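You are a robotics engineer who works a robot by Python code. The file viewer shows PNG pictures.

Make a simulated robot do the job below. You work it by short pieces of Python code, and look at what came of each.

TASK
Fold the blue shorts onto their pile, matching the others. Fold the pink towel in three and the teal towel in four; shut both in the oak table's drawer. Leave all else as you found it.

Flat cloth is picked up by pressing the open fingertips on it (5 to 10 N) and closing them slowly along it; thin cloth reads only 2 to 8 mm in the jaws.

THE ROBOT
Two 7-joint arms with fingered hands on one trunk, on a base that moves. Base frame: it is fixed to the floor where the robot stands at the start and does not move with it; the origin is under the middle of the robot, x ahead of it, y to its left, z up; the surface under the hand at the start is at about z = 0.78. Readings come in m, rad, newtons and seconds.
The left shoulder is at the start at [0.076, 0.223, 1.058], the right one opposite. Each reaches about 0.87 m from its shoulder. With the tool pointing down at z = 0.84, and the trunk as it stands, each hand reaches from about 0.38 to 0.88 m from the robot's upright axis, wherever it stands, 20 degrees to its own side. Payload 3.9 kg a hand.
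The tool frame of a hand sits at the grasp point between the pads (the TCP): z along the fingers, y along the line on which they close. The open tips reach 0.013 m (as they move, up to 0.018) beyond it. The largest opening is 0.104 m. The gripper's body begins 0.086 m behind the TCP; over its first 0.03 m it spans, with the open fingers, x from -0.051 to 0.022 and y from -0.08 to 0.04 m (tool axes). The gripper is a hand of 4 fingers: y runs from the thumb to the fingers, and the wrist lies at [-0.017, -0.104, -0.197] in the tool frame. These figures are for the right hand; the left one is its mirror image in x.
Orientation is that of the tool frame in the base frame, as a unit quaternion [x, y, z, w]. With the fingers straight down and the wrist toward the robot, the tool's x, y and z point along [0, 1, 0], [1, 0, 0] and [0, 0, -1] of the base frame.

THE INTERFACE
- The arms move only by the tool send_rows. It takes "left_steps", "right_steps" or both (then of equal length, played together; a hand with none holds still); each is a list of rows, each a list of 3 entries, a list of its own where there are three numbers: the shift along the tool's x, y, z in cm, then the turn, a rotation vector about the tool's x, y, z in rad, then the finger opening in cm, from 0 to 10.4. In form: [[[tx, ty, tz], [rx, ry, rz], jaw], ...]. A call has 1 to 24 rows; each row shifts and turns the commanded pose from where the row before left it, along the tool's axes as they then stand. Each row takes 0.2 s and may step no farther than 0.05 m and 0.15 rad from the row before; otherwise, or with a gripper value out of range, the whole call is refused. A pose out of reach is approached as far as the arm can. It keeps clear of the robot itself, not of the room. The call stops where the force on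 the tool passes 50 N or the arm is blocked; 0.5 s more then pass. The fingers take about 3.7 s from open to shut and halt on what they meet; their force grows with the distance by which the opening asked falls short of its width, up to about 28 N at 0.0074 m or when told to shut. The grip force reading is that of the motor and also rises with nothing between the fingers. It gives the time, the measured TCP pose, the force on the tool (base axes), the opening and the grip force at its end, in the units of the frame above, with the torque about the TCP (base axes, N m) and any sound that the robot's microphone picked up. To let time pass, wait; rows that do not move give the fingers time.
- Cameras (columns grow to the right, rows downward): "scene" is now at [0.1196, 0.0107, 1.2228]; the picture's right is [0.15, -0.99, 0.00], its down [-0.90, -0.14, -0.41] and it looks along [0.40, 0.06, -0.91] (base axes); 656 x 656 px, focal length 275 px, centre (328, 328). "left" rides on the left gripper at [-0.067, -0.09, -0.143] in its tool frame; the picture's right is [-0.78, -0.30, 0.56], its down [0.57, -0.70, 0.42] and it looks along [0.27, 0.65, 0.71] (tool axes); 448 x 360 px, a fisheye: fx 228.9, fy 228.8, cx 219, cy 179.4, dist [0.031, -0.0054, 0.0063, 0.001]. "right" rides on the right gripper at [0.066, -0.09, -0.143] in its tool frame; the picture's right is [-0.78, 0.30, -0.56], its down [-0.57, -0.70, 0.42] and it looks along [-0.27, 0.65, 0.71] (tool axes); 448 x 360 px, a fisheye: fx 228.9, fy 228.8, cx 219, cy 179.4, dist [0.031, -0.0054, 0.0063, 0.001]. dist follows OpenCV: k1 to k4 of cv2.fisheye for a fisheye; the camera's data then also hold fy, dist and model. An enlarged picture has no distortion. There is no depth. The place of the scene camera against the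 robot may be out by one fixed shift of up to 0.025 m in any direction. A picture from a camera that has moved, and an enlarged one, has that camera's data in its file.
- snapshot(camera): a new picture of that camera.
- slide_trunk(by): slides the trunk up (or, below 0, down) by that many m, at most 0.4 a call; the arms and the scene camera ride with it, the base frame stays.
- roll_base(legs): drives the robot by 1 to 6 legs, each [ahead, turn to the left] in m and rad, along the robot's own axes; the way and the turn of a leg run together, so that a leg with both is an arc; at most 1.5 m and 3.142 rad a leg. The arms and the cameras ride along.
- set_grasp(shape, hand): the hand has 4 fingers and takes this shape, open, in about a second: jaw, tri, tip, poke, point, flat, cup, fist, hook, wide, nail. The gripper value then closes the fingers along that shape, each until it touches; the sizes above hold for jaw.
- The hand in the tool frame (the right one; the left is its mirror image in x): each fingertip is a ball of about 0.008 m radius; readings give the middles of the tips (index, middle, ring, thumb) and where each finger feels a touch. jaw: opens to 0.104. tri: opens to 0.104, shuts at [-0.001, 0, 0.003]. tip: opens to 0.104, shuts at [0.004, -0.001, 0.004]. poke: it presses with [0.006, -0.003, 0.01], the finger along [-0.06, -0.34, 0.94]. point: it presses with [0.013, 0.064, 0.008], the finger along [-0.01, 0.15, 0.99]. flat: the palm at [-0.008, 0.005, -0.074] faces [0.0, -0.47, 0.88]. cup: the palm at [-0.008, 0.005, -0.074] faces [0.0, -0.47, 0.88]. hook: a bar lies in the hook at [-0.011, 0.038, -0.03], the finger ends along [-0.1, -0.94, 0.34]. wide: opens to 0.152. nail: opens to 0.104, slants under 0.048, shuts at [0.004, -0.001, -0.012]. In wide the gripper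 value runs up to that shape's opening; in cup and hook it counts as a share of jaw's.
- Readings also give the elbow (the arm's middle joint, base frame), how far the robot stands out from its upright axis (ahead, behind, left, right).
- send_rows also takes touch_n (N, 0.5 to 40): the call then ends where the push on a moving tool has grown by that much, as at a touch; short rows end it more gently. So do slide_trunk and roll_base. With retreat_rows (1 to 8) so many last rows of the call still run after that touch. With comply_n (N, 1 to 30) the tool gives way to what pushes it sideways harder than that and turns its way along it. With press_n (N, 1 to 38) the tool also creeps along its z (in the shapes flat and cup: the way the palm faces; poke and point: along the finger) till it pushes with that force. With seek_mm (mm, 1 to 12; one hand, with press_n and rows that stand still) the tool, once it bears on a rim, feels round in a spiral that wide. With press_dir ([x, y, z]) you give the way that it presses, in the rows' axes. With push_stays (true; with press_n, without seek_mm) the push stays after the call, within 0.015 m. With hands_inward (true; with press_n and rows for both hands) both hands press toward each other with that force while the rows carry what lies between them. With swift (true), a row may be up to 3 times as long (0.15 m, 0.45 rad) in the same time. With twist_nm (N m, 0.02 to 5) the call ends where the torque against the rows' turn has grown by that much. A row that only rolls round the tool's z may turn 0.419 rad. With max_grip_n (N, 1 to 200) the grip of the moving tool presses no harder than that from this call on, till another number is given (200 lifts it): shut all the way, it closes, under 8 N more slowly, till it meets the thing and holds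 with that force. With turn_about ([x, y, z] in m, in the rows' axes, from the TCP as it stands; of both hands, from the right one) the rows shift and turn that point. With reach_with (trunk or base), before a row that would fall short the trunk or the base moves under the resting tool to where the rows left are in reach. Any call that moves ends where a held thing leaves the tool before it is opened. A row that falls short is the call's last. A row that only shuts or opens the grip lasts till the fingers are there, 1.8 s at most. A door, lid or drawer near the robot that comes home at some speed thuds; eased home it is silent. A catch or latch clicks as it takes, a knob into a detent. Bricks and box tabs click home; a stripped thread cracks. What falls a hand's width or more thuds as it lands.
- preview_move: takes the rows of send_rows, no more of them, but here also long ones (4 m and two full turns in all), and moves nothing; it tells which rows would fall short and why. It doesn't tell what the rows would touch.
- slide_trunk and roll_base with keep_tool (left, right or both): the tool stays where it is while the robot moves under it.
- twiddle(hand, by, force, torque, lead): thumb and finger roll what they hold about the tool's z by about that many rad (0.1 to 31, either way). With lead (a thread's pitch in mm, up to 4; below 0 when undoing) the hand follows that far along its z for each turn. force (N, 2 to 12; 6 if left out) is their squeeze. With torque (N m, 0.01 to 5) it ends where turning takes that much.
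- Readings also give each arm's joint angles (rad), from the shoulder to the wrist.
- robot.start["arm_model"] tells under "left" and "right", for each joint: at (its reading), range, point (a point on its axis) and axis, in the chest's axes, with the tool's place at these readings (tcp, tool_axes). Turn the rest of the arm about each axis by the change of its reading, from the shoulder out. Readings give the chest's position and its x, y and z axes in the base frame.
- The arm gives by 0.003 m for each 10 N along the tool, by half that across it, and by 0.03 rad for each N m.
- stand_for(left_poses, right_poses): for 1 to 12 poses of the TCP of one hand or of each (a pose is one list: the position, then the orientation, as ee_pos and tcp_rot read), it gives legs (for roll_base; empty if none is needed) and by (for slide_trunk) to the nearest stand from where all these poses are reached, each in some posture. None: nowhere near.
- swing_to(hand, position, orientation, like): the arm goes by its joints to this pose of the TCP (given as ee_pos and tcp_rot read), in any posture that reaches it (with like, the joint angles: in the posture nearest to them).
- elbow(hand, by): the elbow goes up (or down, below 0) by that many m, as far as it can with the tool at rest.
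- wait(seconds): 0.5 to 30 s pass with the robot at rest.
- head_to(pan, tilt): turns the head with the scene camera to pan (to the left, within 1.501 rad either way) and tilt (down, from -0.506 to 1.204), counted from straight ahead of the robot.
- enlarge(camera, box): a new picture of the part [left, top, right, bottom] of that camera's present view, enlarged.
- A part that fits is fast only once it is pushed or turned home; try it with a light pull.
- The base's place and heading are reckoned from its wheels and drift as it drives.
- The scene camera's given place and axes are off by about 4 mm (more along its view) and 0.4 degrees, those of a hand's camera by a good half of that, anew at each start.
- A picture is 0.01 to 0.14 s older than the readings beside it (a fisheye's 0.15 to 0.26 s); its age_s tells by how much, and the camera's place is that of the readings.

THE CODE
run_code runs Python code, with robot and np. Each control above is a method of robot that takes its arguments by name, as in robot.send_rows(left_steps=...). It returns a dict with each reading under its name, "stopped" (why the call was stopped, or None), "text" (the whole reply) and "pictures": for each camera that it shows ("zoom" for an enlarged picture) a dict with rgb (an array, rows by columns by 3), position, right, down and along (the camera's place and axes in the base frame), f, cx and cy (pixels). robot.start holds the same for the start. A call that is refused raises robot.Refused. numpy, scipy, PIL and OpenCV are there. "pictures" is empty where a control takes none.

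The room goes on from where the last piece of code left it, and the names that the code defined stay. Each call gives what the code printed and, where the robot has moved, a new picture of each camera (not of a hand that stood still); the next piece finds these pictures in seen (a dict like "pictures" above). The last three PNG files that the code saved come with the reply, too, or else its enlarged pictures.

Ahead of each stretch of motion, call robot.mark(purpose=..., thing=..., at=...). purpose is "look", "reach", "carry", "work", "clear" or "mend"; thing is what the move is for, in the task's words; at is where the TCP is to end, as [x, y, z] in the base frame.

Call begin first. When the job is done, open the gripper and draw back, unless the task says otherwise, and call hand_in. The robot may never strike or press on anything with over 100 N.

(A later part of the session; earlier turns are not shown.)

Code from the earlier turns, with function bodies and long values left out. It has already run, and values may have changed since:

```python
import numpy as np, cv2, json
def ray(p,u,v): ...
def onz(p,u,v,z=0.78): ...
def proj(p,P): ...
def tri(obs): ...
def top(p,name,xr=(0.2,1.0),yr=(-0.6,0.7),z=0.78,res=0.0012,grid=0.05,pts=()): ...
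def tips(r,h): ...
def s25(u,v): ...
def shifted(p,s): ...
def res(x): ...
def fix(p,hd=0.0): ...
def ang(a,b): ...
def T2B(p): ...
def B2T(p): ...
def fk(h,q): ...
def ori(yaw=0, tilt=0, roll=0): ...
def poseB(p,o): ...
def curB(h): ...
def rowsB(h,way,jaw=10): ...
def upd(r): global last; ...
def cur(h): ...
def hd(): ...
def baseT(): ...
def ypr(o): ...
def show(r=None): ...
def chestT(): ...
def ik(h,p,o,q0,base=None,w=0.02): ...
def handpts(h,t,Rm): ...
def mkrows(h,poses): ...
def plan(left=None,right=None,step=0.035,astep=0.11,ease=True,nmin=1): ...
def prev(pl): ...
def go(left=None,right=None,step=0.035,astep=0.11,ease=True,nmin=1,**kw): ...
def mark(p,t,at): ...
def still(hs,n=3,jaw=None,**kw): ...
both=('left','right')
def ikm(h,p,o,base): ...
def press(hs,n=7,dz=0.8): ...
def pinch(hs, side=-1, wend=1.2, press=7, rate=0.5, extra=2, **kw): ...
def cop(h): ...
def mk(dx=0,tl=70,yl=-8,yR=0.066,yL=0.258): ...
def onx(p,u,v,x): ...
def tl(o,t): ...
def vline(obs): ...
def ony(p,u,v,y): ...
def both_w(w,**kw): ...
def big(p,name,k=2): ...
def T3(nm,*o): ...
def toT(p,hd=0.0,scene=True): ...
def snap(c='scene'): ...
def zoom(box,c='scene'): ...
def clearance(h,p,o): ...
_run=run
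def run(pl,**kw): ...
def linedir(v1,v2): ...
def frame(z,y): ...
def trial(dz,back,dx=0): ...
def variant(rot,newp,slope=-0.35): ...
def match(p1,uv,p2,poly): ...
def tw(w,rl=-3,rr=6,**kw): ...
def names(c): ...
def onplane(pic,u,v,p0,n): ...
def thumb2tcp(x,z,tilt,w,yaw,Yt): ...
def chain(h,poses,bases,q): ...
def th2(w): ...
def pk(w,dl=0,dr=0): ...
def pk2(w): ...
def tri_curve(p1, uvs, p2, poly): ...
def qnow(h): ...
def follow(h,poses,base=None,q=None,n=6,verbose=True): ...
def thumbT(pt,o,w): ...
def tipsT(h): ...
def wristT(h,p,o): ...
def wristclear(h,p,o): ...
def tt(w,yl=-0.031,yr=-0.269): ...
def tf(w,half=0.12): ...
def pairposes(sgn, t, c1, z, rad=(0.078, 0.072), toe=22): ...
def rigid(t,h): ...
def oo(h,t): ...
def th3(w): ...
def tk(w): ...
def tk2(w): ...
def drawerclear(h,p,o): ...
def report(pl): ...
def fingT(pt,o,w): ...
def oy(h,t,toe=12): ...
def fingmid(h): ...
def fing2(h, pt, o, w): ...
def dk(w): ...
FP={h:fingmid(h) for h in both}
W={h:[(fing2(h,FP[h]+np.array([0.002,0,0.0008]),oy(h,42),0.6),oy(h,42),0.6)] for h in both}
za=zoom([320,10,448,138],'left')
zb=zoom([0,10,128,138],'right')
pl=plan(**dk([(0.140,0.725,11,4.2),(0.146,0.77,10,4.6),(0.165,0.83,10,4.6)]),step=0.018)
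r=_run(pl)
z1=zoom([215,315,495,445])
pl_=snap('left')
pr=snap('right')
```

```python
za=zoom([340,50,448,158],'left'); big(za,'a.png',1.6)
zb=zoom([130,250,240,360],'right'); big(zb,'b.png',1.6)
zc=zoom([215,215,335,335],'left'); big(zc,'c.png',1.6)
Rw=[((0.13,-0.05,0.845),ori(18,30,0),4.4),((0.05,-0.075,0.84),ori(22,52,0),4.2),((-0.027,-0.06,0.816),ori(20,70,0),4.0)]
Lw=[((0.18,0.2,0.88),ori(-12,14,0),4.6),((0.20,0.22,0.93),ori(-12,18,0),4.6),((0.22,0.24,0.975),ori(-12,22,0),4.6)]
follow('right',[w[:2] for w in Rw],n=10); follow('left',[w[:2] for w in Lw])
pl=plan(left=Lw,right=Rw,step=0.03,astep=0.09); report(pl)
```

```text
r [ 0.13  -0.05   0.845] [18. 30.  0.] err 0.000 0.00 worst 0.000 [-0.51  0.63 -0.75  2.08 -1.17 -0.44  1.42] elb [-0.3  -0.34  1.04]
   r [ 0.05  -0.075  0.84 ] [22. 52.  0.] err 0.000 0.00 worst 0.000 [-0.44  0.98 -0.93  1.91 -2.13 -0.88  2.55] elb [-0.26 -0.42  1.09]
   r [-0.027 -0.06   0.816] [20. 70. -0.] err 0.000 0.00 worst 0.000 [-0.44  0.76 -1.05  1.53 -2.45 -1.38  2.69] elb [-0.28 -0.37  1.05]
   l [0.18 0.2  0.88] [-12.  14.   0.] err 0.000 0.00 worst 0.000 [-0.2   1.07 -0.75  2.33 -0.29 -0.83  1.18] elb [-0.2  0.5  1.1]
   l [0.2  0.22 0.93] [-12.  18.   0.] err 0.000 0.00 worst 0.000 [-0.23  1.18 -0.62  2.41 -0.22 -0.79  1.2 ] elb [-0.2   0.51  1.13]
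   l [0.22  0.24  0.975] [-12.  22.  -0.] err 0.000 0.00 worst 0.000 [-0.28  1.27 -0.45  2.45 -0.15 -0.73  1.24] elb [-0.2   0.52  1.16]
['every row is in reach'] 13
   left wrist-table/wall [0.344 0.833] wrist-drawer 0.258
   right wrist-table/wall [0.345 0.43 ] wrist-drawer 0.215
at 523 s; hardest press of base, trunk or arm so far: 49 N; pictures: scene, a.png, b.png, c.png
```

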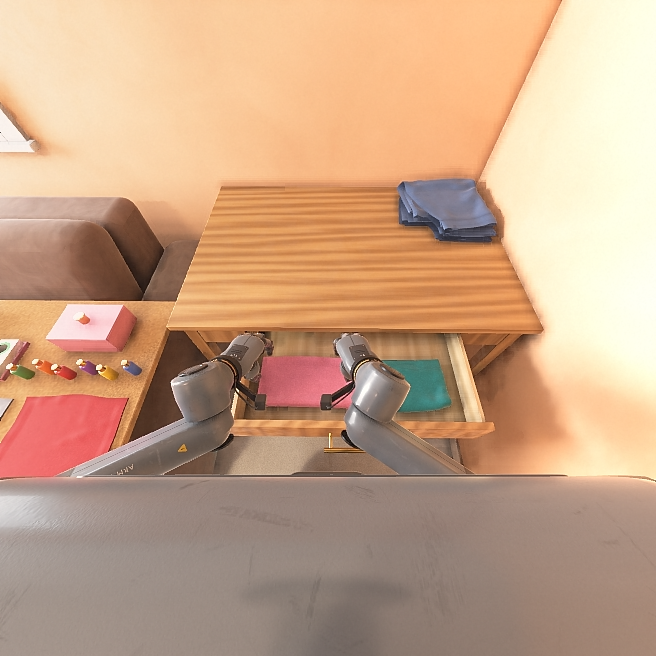

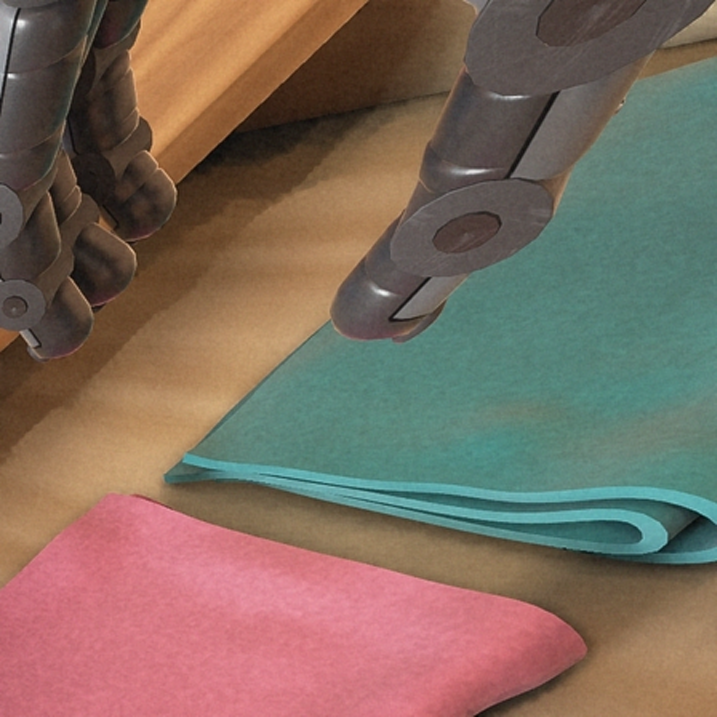

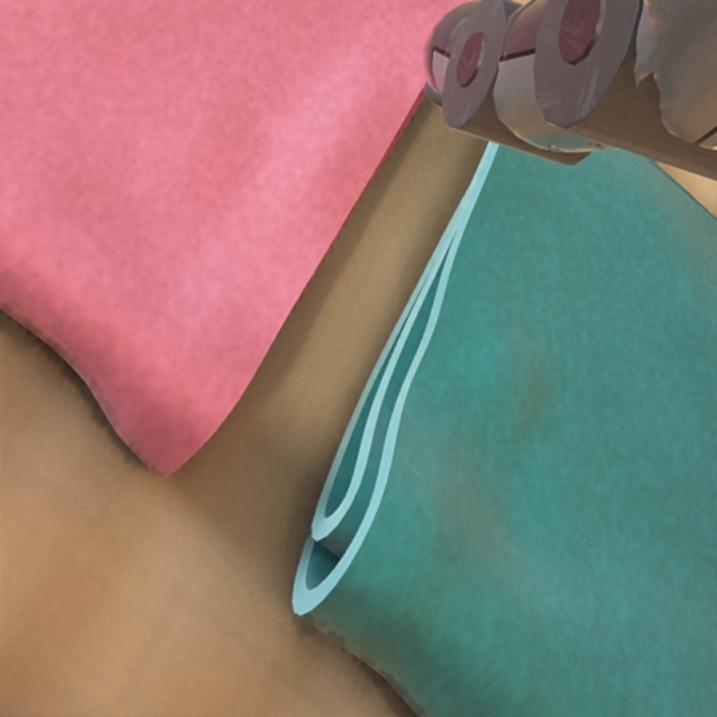

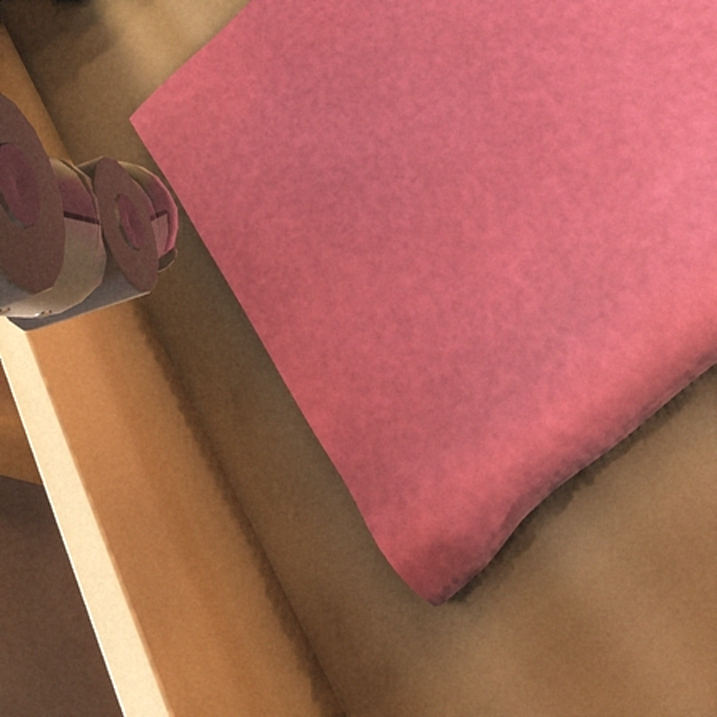

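```python
b=[-0.241,0.027,-0.12,1.143]; oG=ori(12,75,0)
for name,Rw_ in [('direct',Rw),('wide',[((0.17,-0.13,0.85),ori(18,26,0),4.4),((0.08,-0.15,0.84),ori(18,52,0),4.2),((-0.027,-0.06,0.816),ori(20,70,0),4.0)])]:
    print(name)
    q=follow('right',[w[:2] for w in Rw_],n=14)
    follow('right',(((-0.027,-0.06,0.706),ori(20,70,0)),((0.007,-0.045,0.703),oG),((0.15,-0.046,0.703),oG),((0.30,-0.047,0.703),oG),((0.24,-0.05,0.705),oG)),base=b,q=q)
```

```text
direct
   r [ 0.13  -0.05   0.845] [18. 30.  0.] err 0.000 0.00 worst 0.000 [-0.51  0.63 -0.75  2.08 -1.17 -0.44  1.41] elb [-0.3  -0.34  1.04]
   r [ 0.05  -0.075  0.84 ] [22. 52.  0.] err 0.000 0.00 worst 0.000 [-0.45  0.98 -0.92  1.91 -2.14 -0.88  2.56] elb [-0.27 -0.42  1.09]
   r [-0.027 -0.06   0.816] [20. 70. -0.] err 0.000 0.00 worst 0.000 [-0.45  0.76 -1.04  1.53 -2.46 -1.37  2.7 ] elb [-0.28 -0.37  1.05]
   r [ 0.007 -0.045  0.703] [12. 75.  0.] err 0.000 0.00 worst 0.000 [-0.41  0.58 -1.    1.41 -2.46 -1.45  2.65] elb [-0.28 -0.33  0.91]
   r [ 0.15  -0.046  0.703] [12. 75.  0.] err 0.000 0.00 worst 0.000 [-0.18  0.51 -0.9   1.33 -2.36 -1.24  2.71] elb [-0.21 -0.32  0.88]
   r [ 0.3   -0.047  0.703] [12. 75.  0.] err 0.000 0.00 worst 0.000 [ 0.14  0.38 -0.81  1.02 -2.32 -1.11  2.85] elb [-0.11 -0.28  0.87]
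   r [ 0.24  -0.05   0.705] [12. 75.  0.] err 0.000 0.00 worst 0.000 [-0.    0.45 -0.84  1.19 -2.32 -1.14  2.78] elb [-0.15 -0.3   0.87]
wide
   r [ 0.17 -0.13  0.85] [18. 26. -0.] err 0.000 0.00 worst 0.000 [-0.49  0.75 -0.58  2.14 -0.68 -0.38  1.11] elb [-0.28 -0.37  1.05]
   r [ 0.08 -0.15  0.84] [18. 52.  0.] err 0.000 0.00 worst 0.000 [-0.99 -0.01 -0.2   1.9  -0.73  0.72  0.54] elb [-0.4  -0.16  1.07]
   r [-0.027 -0.06   0.816] [20. 70. -0.] err 0.000 0.00 worst 0.000 [-1.06 -0.13 -0.3   1.51 -0.6   1.33  0.15] elb [-0.4  -0.11  1.08]
   r [ 0.007 -0.045  0.703] [12. 75.  0.] err 0.000 0.00 worst 0.000 [-0.97 -0.25 -0.3   1.4  -0.54  1.38  0.02] elb [-0.37 -0.09  0.95]
   r [ 0.15  -0.046  0.703] [12. 75.  0.] err 0.000 0.00 worst 0.000 [-0.64 -0.31 -0.21  1.34 -0.52  1.13  0.06] elb [-0.3  -0.09  0.9 ]
   r [ 0.3   -0.047  0.703] [12. 75.  0.] err 0.000 0.00 worst 0.000 [-0.15 -0.3  -0.06  1.07 -0.4   0.98  0.02] elb [-0.18 -0.11  0.87]
   r [ 0.24  -0.05   0.705] [12. 75.  0.] err 0.000 0.00 worst 0.000 [-0.36 -0.31 -0.13  1.23 -0.46  1.02  0.06] elb [-0.23 -0.1   0.88]
at 523 s; hardest press of base, trunk or arm so far: 49 N; pictures: none, as the robot has not moved
```

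```python
mark('reach','drawer handle',[0.007,-0.045,0.703])
Lw=[((0.19,0.2,0.88),ori(-12,14,0),4.6),((0.23,0.22,0.935),ori(-12,18,0),4.6),((0.27,0.24,0.985),ori(-12,22,0),4.6)]
Rw[-1]=((-0.029,-0.058,0.818),ori(18,71,0),3.6)
pl=plan(left=Lw,right=Rw,step=0.03,astep=0.09); report(pl)
r=_run(pl)
print(np.round(tipsT('right'),3))
z1=zoom([215,315,495,465]); big(z1,'s.png',1.5); top(z1,'t.png',xr=(-0.03,0.33),yr=(-0.38,0.28),z=0.69,res=0.0007)
print(np.round(onz(snap('scene'),324,451,0.707),3))
```

```text
['every row is in reach'] 14
   left wrist-table/wall [0.344 0.833] wrist-drawer 0.257
   right wrist-table/wall [0.345 0.432] wrist-drawer 0.215
t 526.1 stopped None base [-0.241  0.027 -0.12 ] chest z 1.2534 {}
  left [0.269 0.241 0.986] [-12.   22.    0.4] F [ 0.6 -0.2 -0.3] w 0.0438 g 0.0 q [-0.04  1.26 -0.54  2.36  0.   -0.76  1.18] elb [-0.15  0.52  1.15]
  right [-0.029 -0.058  0.818] [17.9 71.2  0. ] F [-0.1  0.5 -0.2] w 0.0364 g 0.0 q [-0.43  0.74 -1.08  1.51 -2.43 -1.43  2.66] elb [-0.28 -0.36  1.04]
   ["left joints allow a turn about the tool's z of: [0.698, -1.745]", "right joints allow a turn about the tool's z of: [0.698, -2.618]", 'hardest press of base, trunk or arm so far: 49 N', 'stops so far: 1']
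[[-0.021 -0.047  0.84 ]
 [-0.015 -0.065  0.842]
 [-0.011 -0.086  0.843]
 [-0.035 -0.06   0.792]]
[-0.006  0.032  0.707]
at 526 s; hardest press of base, trunk or arm so far: 49 N; pictures: scene, right, left, s.png, t.png
```

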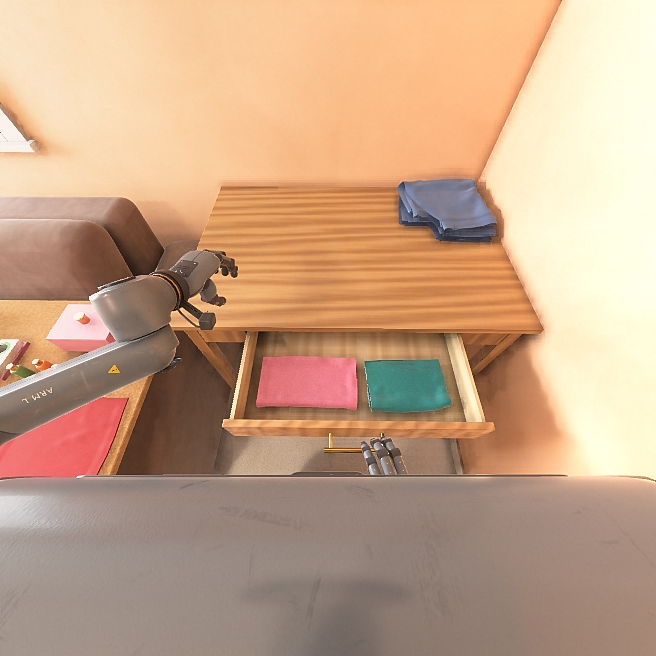

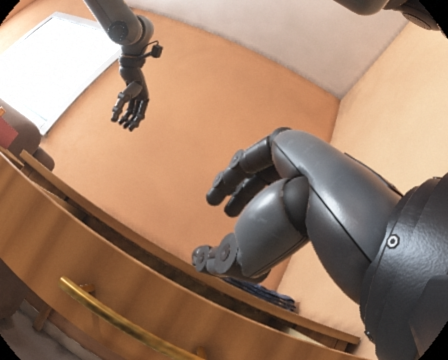

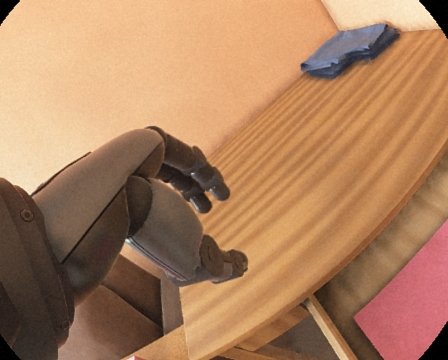

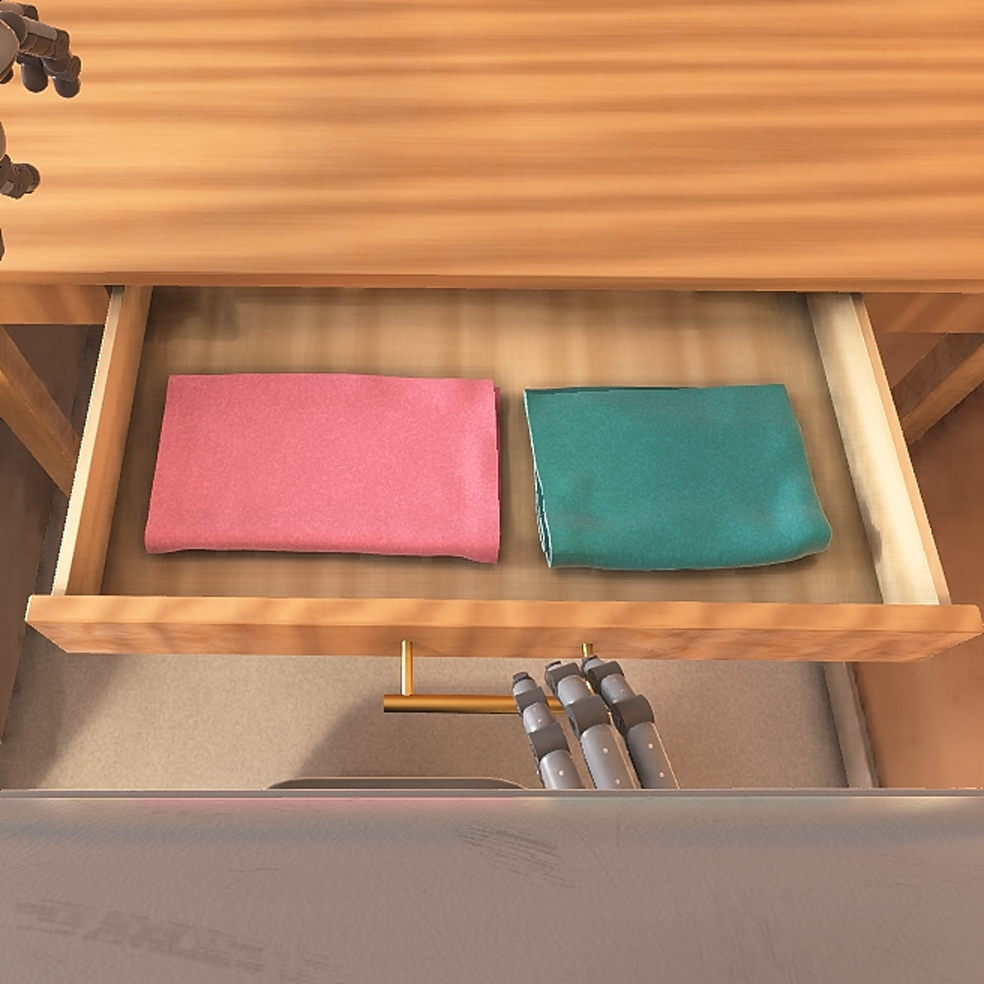

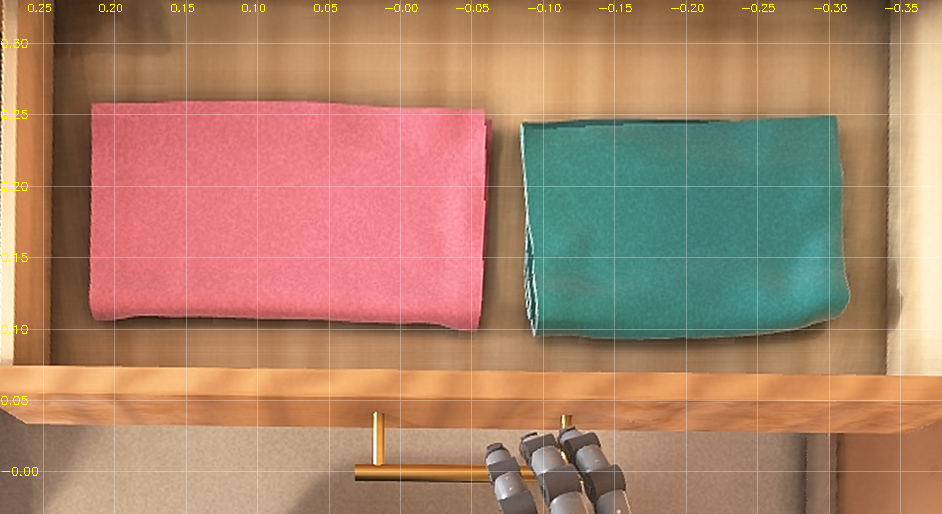

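```python
show(robot.slide_trunk(by=-0.112))
oG=ori(9,76,0)
pl=plan(right=[((0.009,-0.042,0.7025),oG,3.0)],step=0.008,astep=0.04); report(pl)
r=_run(pl,quiet=True)
assert r['stopped'] is None
r=still(['right'],7,0); show()
mark('work','shut the drawer',[0.297,-0.045,0.703])
p,o=cur('right')
pl=plan(right=[(p+np.array([0.25,-0.003,0]),o,0)],step=0.012); report(pl)
r=_run(pl,comply_n=6)
zb=zoom([140,170,270,300],'right'); big(zb,'b.png',1.5)
```

```text
t 528.0 stopped None base [-0.241  0.027 -0.12 ] chest z 1.1415 {}
  left [0.27  0.241 0.874] [-12.1  22.1   0.4] F [ 0.5 -0.  -0.1] w 0.0438 g 0.0 q [-0.04  1.26 -0.54  2.35  0.   -0.75  1.18] elb [-0.15  0.52  1.04]
  right [-0.03  -0.059  0.707] [17.9 71.  -0. ] F [-0.4  0.6  0.2] w 0.0362 g 0.0 q [-0.43  0.74 -1.08  1.52 -2.43 -1.42  2.66] elb [-0.28 -0.36  0.93]
   ['hardest press of base, trunk or arm so far: 49 N', 'stops so far: 1']
['every row is in reach'] 7
   right wrist-table/wall [0.492 0.465] wrist-drawer 0.239
t 532.2 stopped None base [-0.241  0.027 -0.12 ] chest z 1.1415 {}
  left [0.27  0.241 0.873] [-12.   22.    0.4] F [ 0.5 -0.1 -0.1] w 0.0438 g 0.1 q [-0.04  1.26 -0.54  2.35  0.   -0.75  1.18] elb [-0.15  0.52  1.04]
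  right [ 0.01  -0.041  0.701] [ 9.  75.9  0.2] F [ 1.1  2.  -0.1] w 0.0 g 27.8 q [-0.39  0.55 -1.04  1.37 -2.41 -1.5   2.6 ] elb [-0.27 -0.32  0.9 ]
   ['right_touch: [[0.0085, 0.0059, -0.0139], -, -, [-0.0002, -0.0058, -0.0184]]', "right joints allow a turn about the tool's z of: [0.698, -2.618]", 'hardest press of base, trunk or arm so far: 49 N', 'stops so far: 1']
['every row is in reach'] 22
   right wrist-table/wall [0.241 0.507] wrist-drawer 0.012
t 537.0 stopped None base [-0.241  0.027 -0.12 ] chest z 1.1415 {}
  left [0.268 0.24  0.875] [-12.1  22.2   0.4] F [ 0.6 -0.4 -0.3] w 0.0438 g 0.1 q [-0.04  1.26 -0.54  2.35  0.   -0.76  1.18] elb [-0.15  0.52  1.04]
  right [ 0.25  -0.044  0.703] [10.2 76.3 -1. ] F [-19.7  -1.7  -0.4] w 0.0 g 28.4 q [ 0.06  0.42 -0.91  1.11 -2.22 -1.22  2.72] elb [-0.13 -0.29  0.87]
   ['right_touch: [-, -, [-0.0322, -0.005, 0.0073], [0.0, -0.0077, -0.0257]]', "right joints allow a turn about the tool's z of: [0.524, -2.793]", 'hardest press of base, trunk or arm so far: 49 N', 'stops so far: 1']
at 537 s; hardest press of base, trunk or arm so far: 49 N; pictures: scene, right, left, b.png
```

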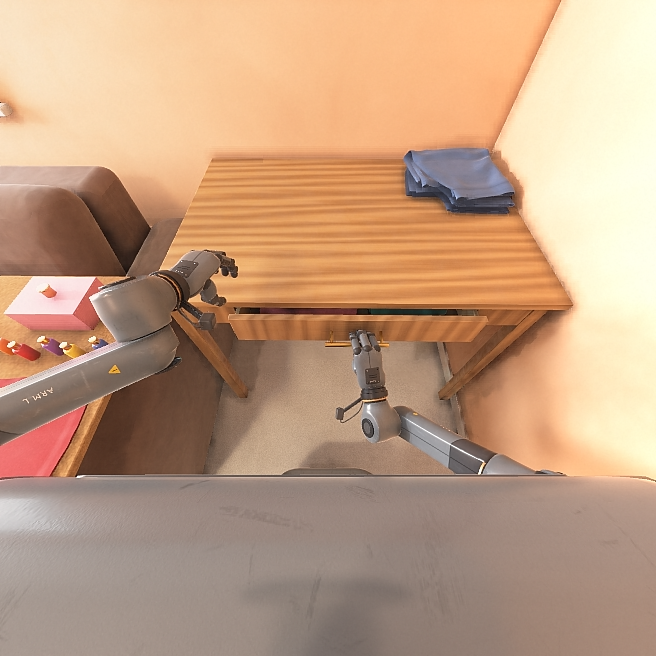

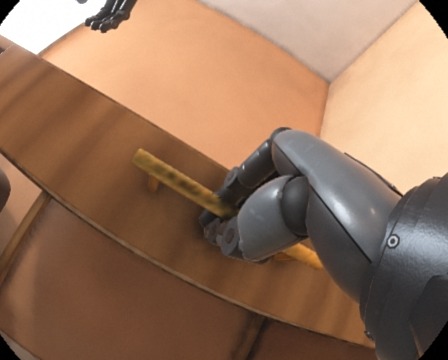

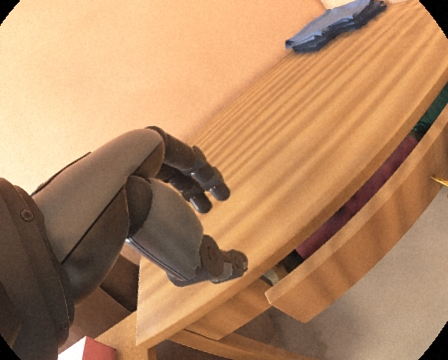

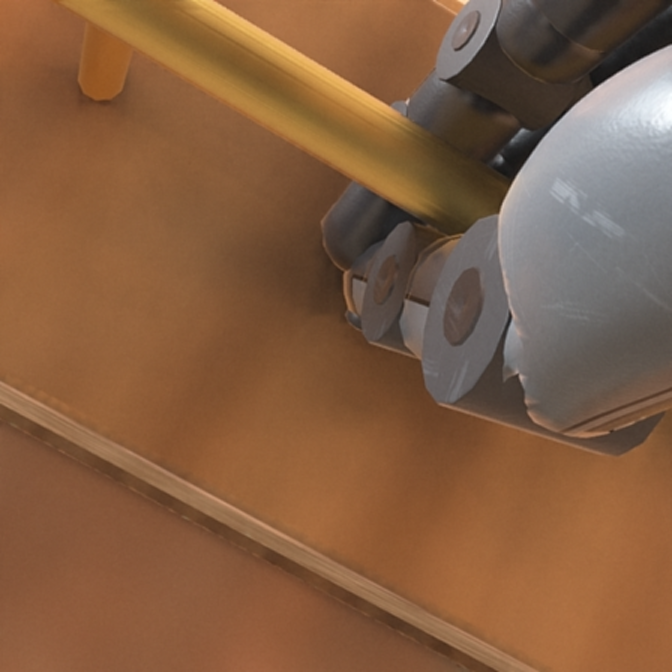

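```python
p,o=cur('right')
pl=plan(right=[(p+np.array([0.072,-0.001,0]),o,0)],step=0.004,ease=False); print(prev(pl))
r=_run(pl,comply_n=6,touch_n=10)
print(r['text'][:600])
z1=zoom([215,280,535,360]); big(z1,'s.png',1.5)
zb=zoom([140,150,290,300],'right'); big(zb,'b.png',1.5)
```

```text
['every row is in reach']
t 541.0 stopped stopped in row 18 (right hand): the force on the tool changed by as much as was asked; the commanded pose now lies on the row's line, as far along as the tool got base [-0.24   0.027 -0.005] chest z 1.1414 {}
  left [0.269 0.241 0.874] [-12.   22.1   0.3] F [ 0.6 -0.   0. ] w 0.0438 g 0.1 q [-0.04  1.26 -0.54  2.35  0.   -0.76  1.18] elb [-0.15  0.52  1.04]
  right [ 0.306 -0.044  0.701] [10.3 76.6 -1.3] F [-6.  -0.5  0.1] w 0.0 g 27.8 q [ 0.2   0.36 -0.9   0.95 -2.2  -1.21  2.79] elb [-0.09 -0.27  0.87]
   ['right_touch: [-, -, [-0.0335, -0.0056, 0.0084], [-0.0005, -0.0054, -0.0259]]', "right joints allow a turn about the tool's z of: [0.349, -5.411]", 'heard: thud', 'hardest press of base, trunk or arm so far: 49 N', 'stops so far: 1', "stopped in row 18 (right hand): the force on the tool changed by as much as was asked; the commanded pose now lies on the row's line, as far along as the tool got"]
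clock: 541.0
left_ee_pos: [0.2023, 0.2988, 0.8741]
left_tcp_rot: [0.681, 0.707, 0.14, 0.131]
left_contact_force: [0.6, 0.1, 0.0]
left_wrist_torque: [0.05, 0.08, 0.03]
left_grip_width: 0.0438
left_gripper_force: 0.1
left_shape: jaw
left_fingertips: [[-0.0097, 0.0297, 0.0042], [0.0114, 0.0309, 0.0041], [0.0325, 0.031, 0.0002], [-0.0008, -0.0308, 0.0028]]
left_joint angles: [-0.04, 1.257, -0.539, 2.354, 0.003, -0.756, 1.176]
left_elbow: [-0.276, 0.469, 1.0368]
right_ee_pos: [0.3073, 0.0321, 0.7014]
right_tcp_rot: [0.431, 0.656, 0.516, 0.343]
right_contact_force: [-5.7, -1.9, 0.1]
right_wrist_torq
at 541 s; hardest press of base, trunk or arm so far: 49 N; pictures: scene, right, s.png, b.png
```

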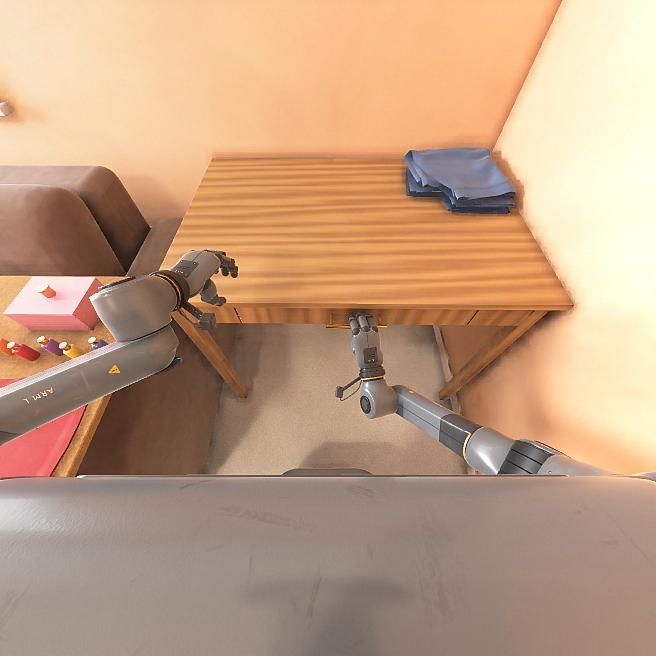

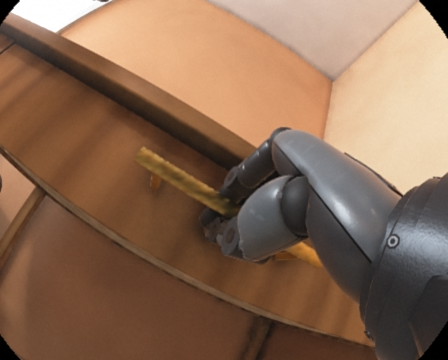

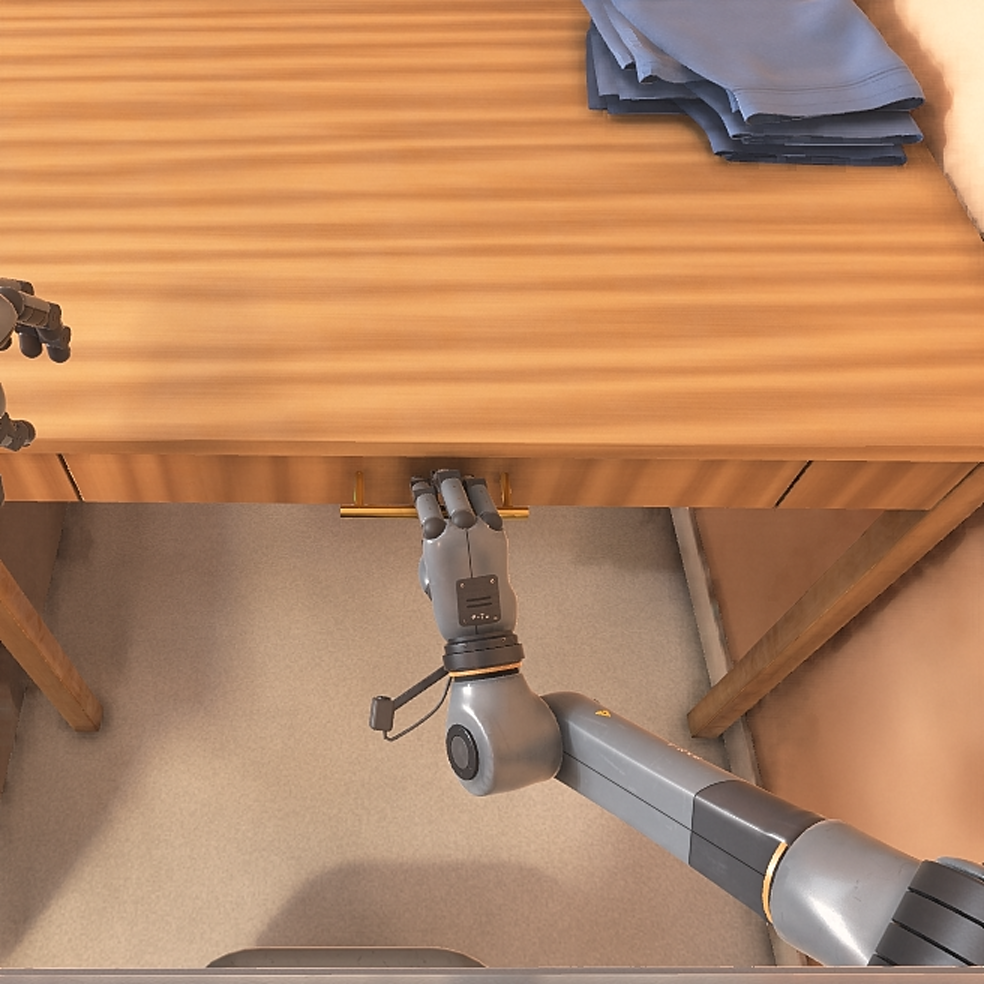

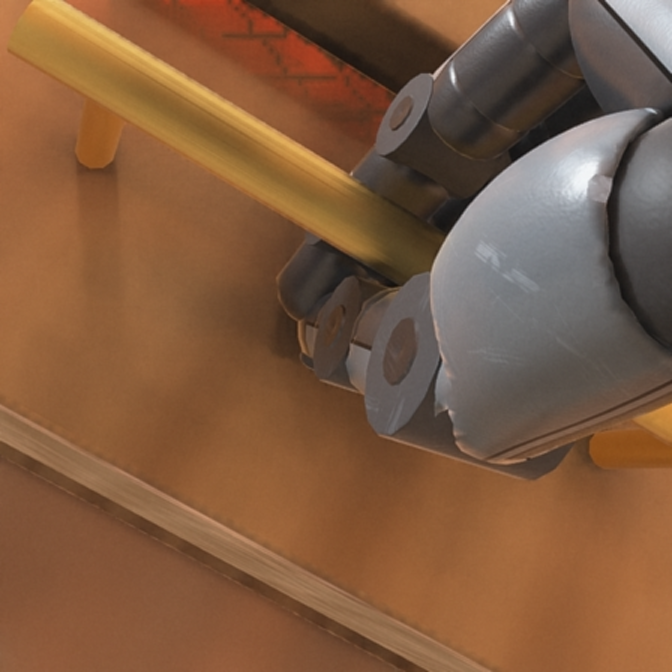

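```python
mark('clear','drawer handle',[0.17,-0.08,0.72])
r=still(['right'],4,1.6)
p,o=cur('right')
pl=plan(right=[(p+np.array([-0.012,0,0.002]),o,2.9)],step=0.003,ease=False)
r=_run(pl,quiet=True); print(r['right_grip_width'],r['right_contact_force'])
assert r['right_grip_width']>0.02 and np.linalg.norm(r['right_contact_force'])<6
pL_,oL_=cur('left')
pl=plan(right=[((0.25,-0.046,0.706),ori(10,76,0),3.2),((0.17,-0.08,0.725),ori(12,70,0),6.5)],
        left=[((0.25,0.243,0.877),oL_,5.2),((0.19,0.25,0.885),ori(-12,28,0),6.5)],step=0.015); print(prev(pl))
r=_run(pl)
z1=zoom([215,280,535,360]); big(z1,'s.png',1.5)
z2=zoom([385,130,535,240]); big(z2,'t.png',1.4)
pr=snap('right'); big(pr,'b.png',2)
```

```text
0.0322 [-3.1, -0.1, -0.5]
['every row is in reach']
t 547.6 stopped None base [-0.24   0.027 -0.12 ] chest z 1.1405 {}
  left [0.19  0.25  0.885] [-12.1  28.1   0.1] F [ 0.8 -0.4 -0.4] w 0.0658 g 0.1 q [-0.59  1.25 -0.25  2.51 -0.4  -0.59  1.35] elb [-0.25  0.52  1.06]
  right [ 0.171 -0.08   0.726] [11.9 69.6  0.2] F [ 0.   0.8 -0.4] w 0.0634 g 0.1 q [-0.15  0.71 -0.94  1.53 -2.14 -1.13  2.64] elb [-0.2  -0.37  0.91]
   ["left joints allow a turn about the tool's z of: [4.887, 0.0]", "right joints allow a turn about the tool's z of: [0.873, -5.061]", 'hardest press of base, trunk or arm so far: 49 N', 'stops so far: 1']
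at 548 s; hardest press of base, trunk or arm so far: 49 N; pictures: scene, right, left, s.png, t.png, b.png
```

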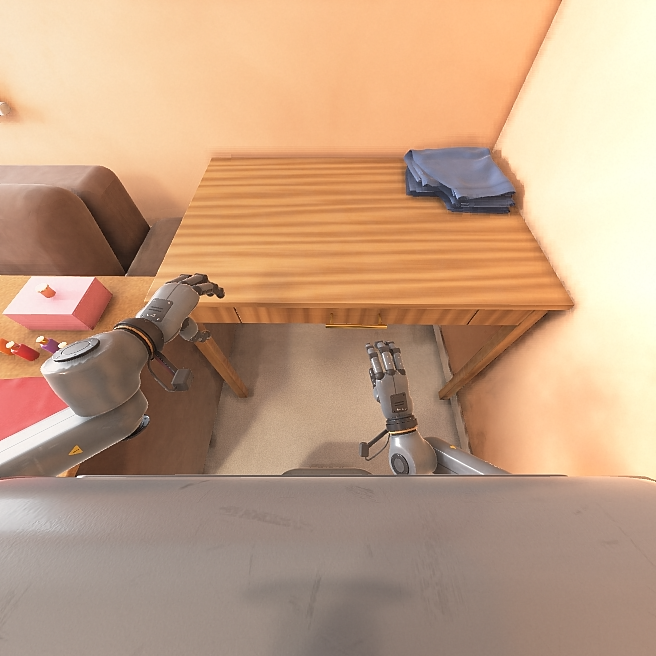

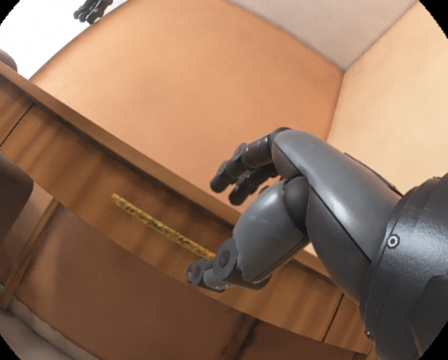

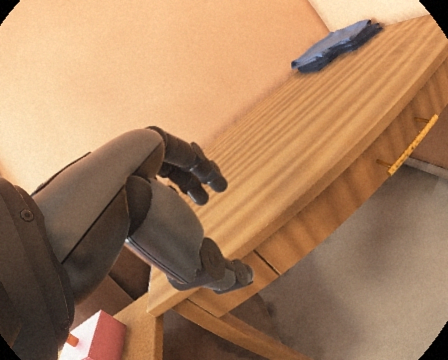

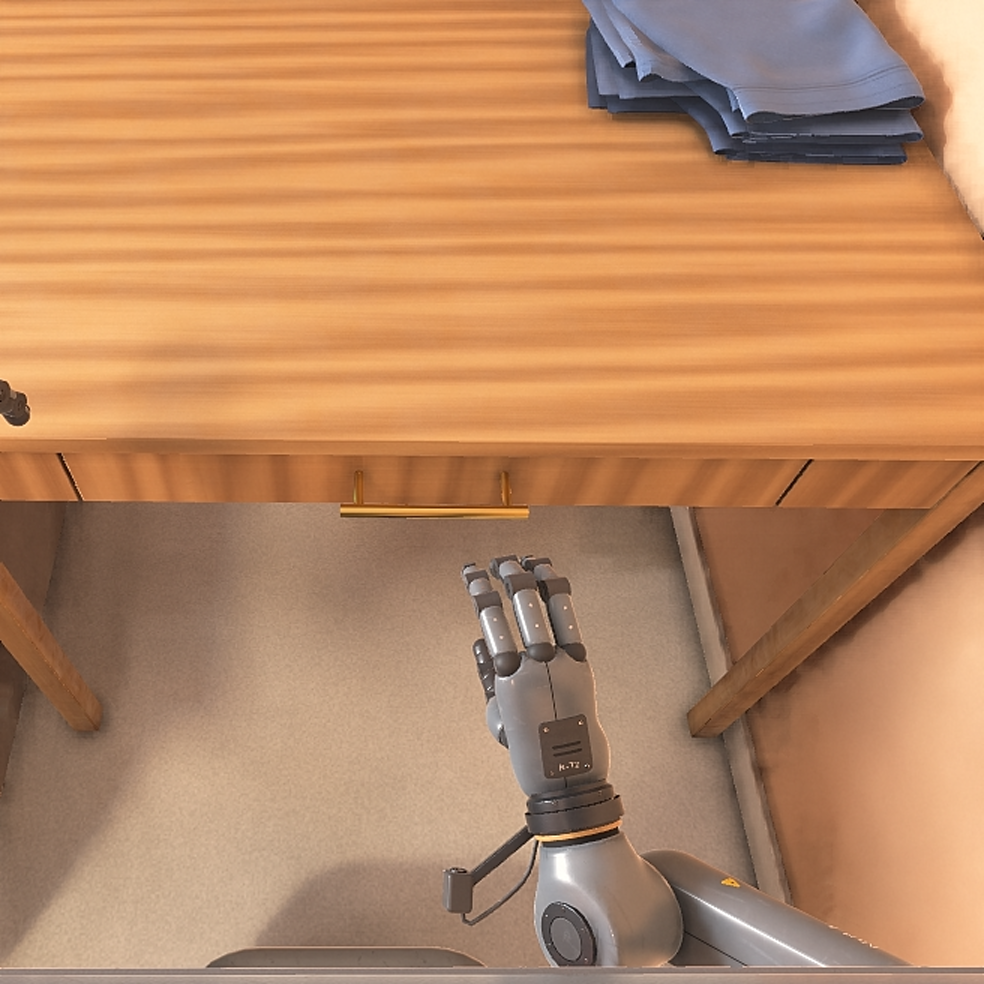

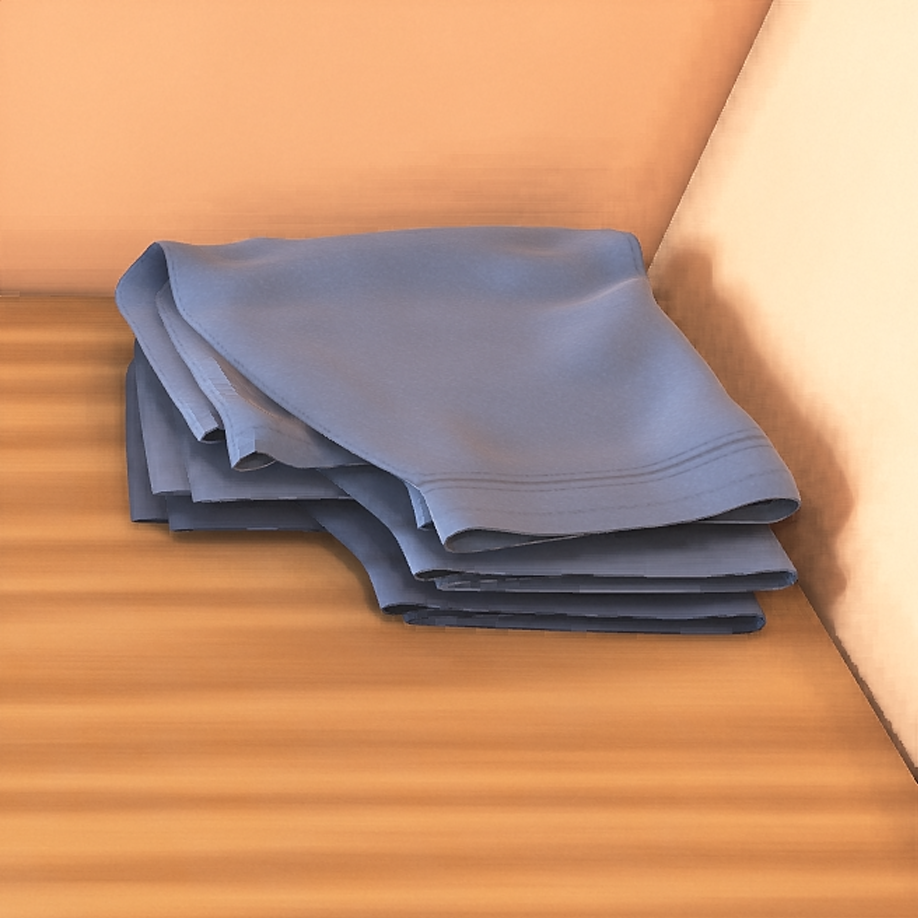

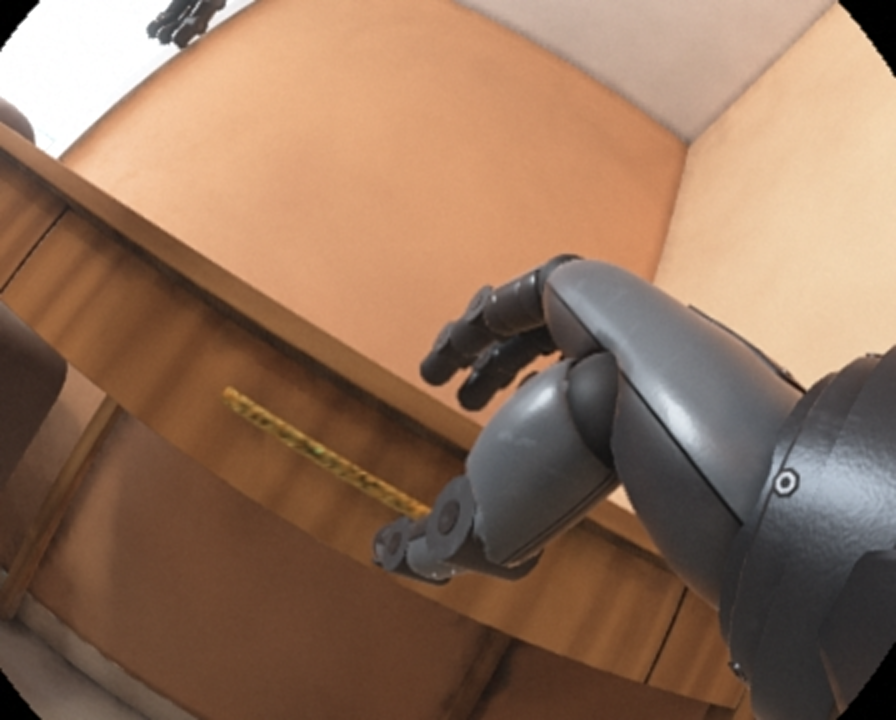

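Request:
hand_in()

```text
Handed in.
```

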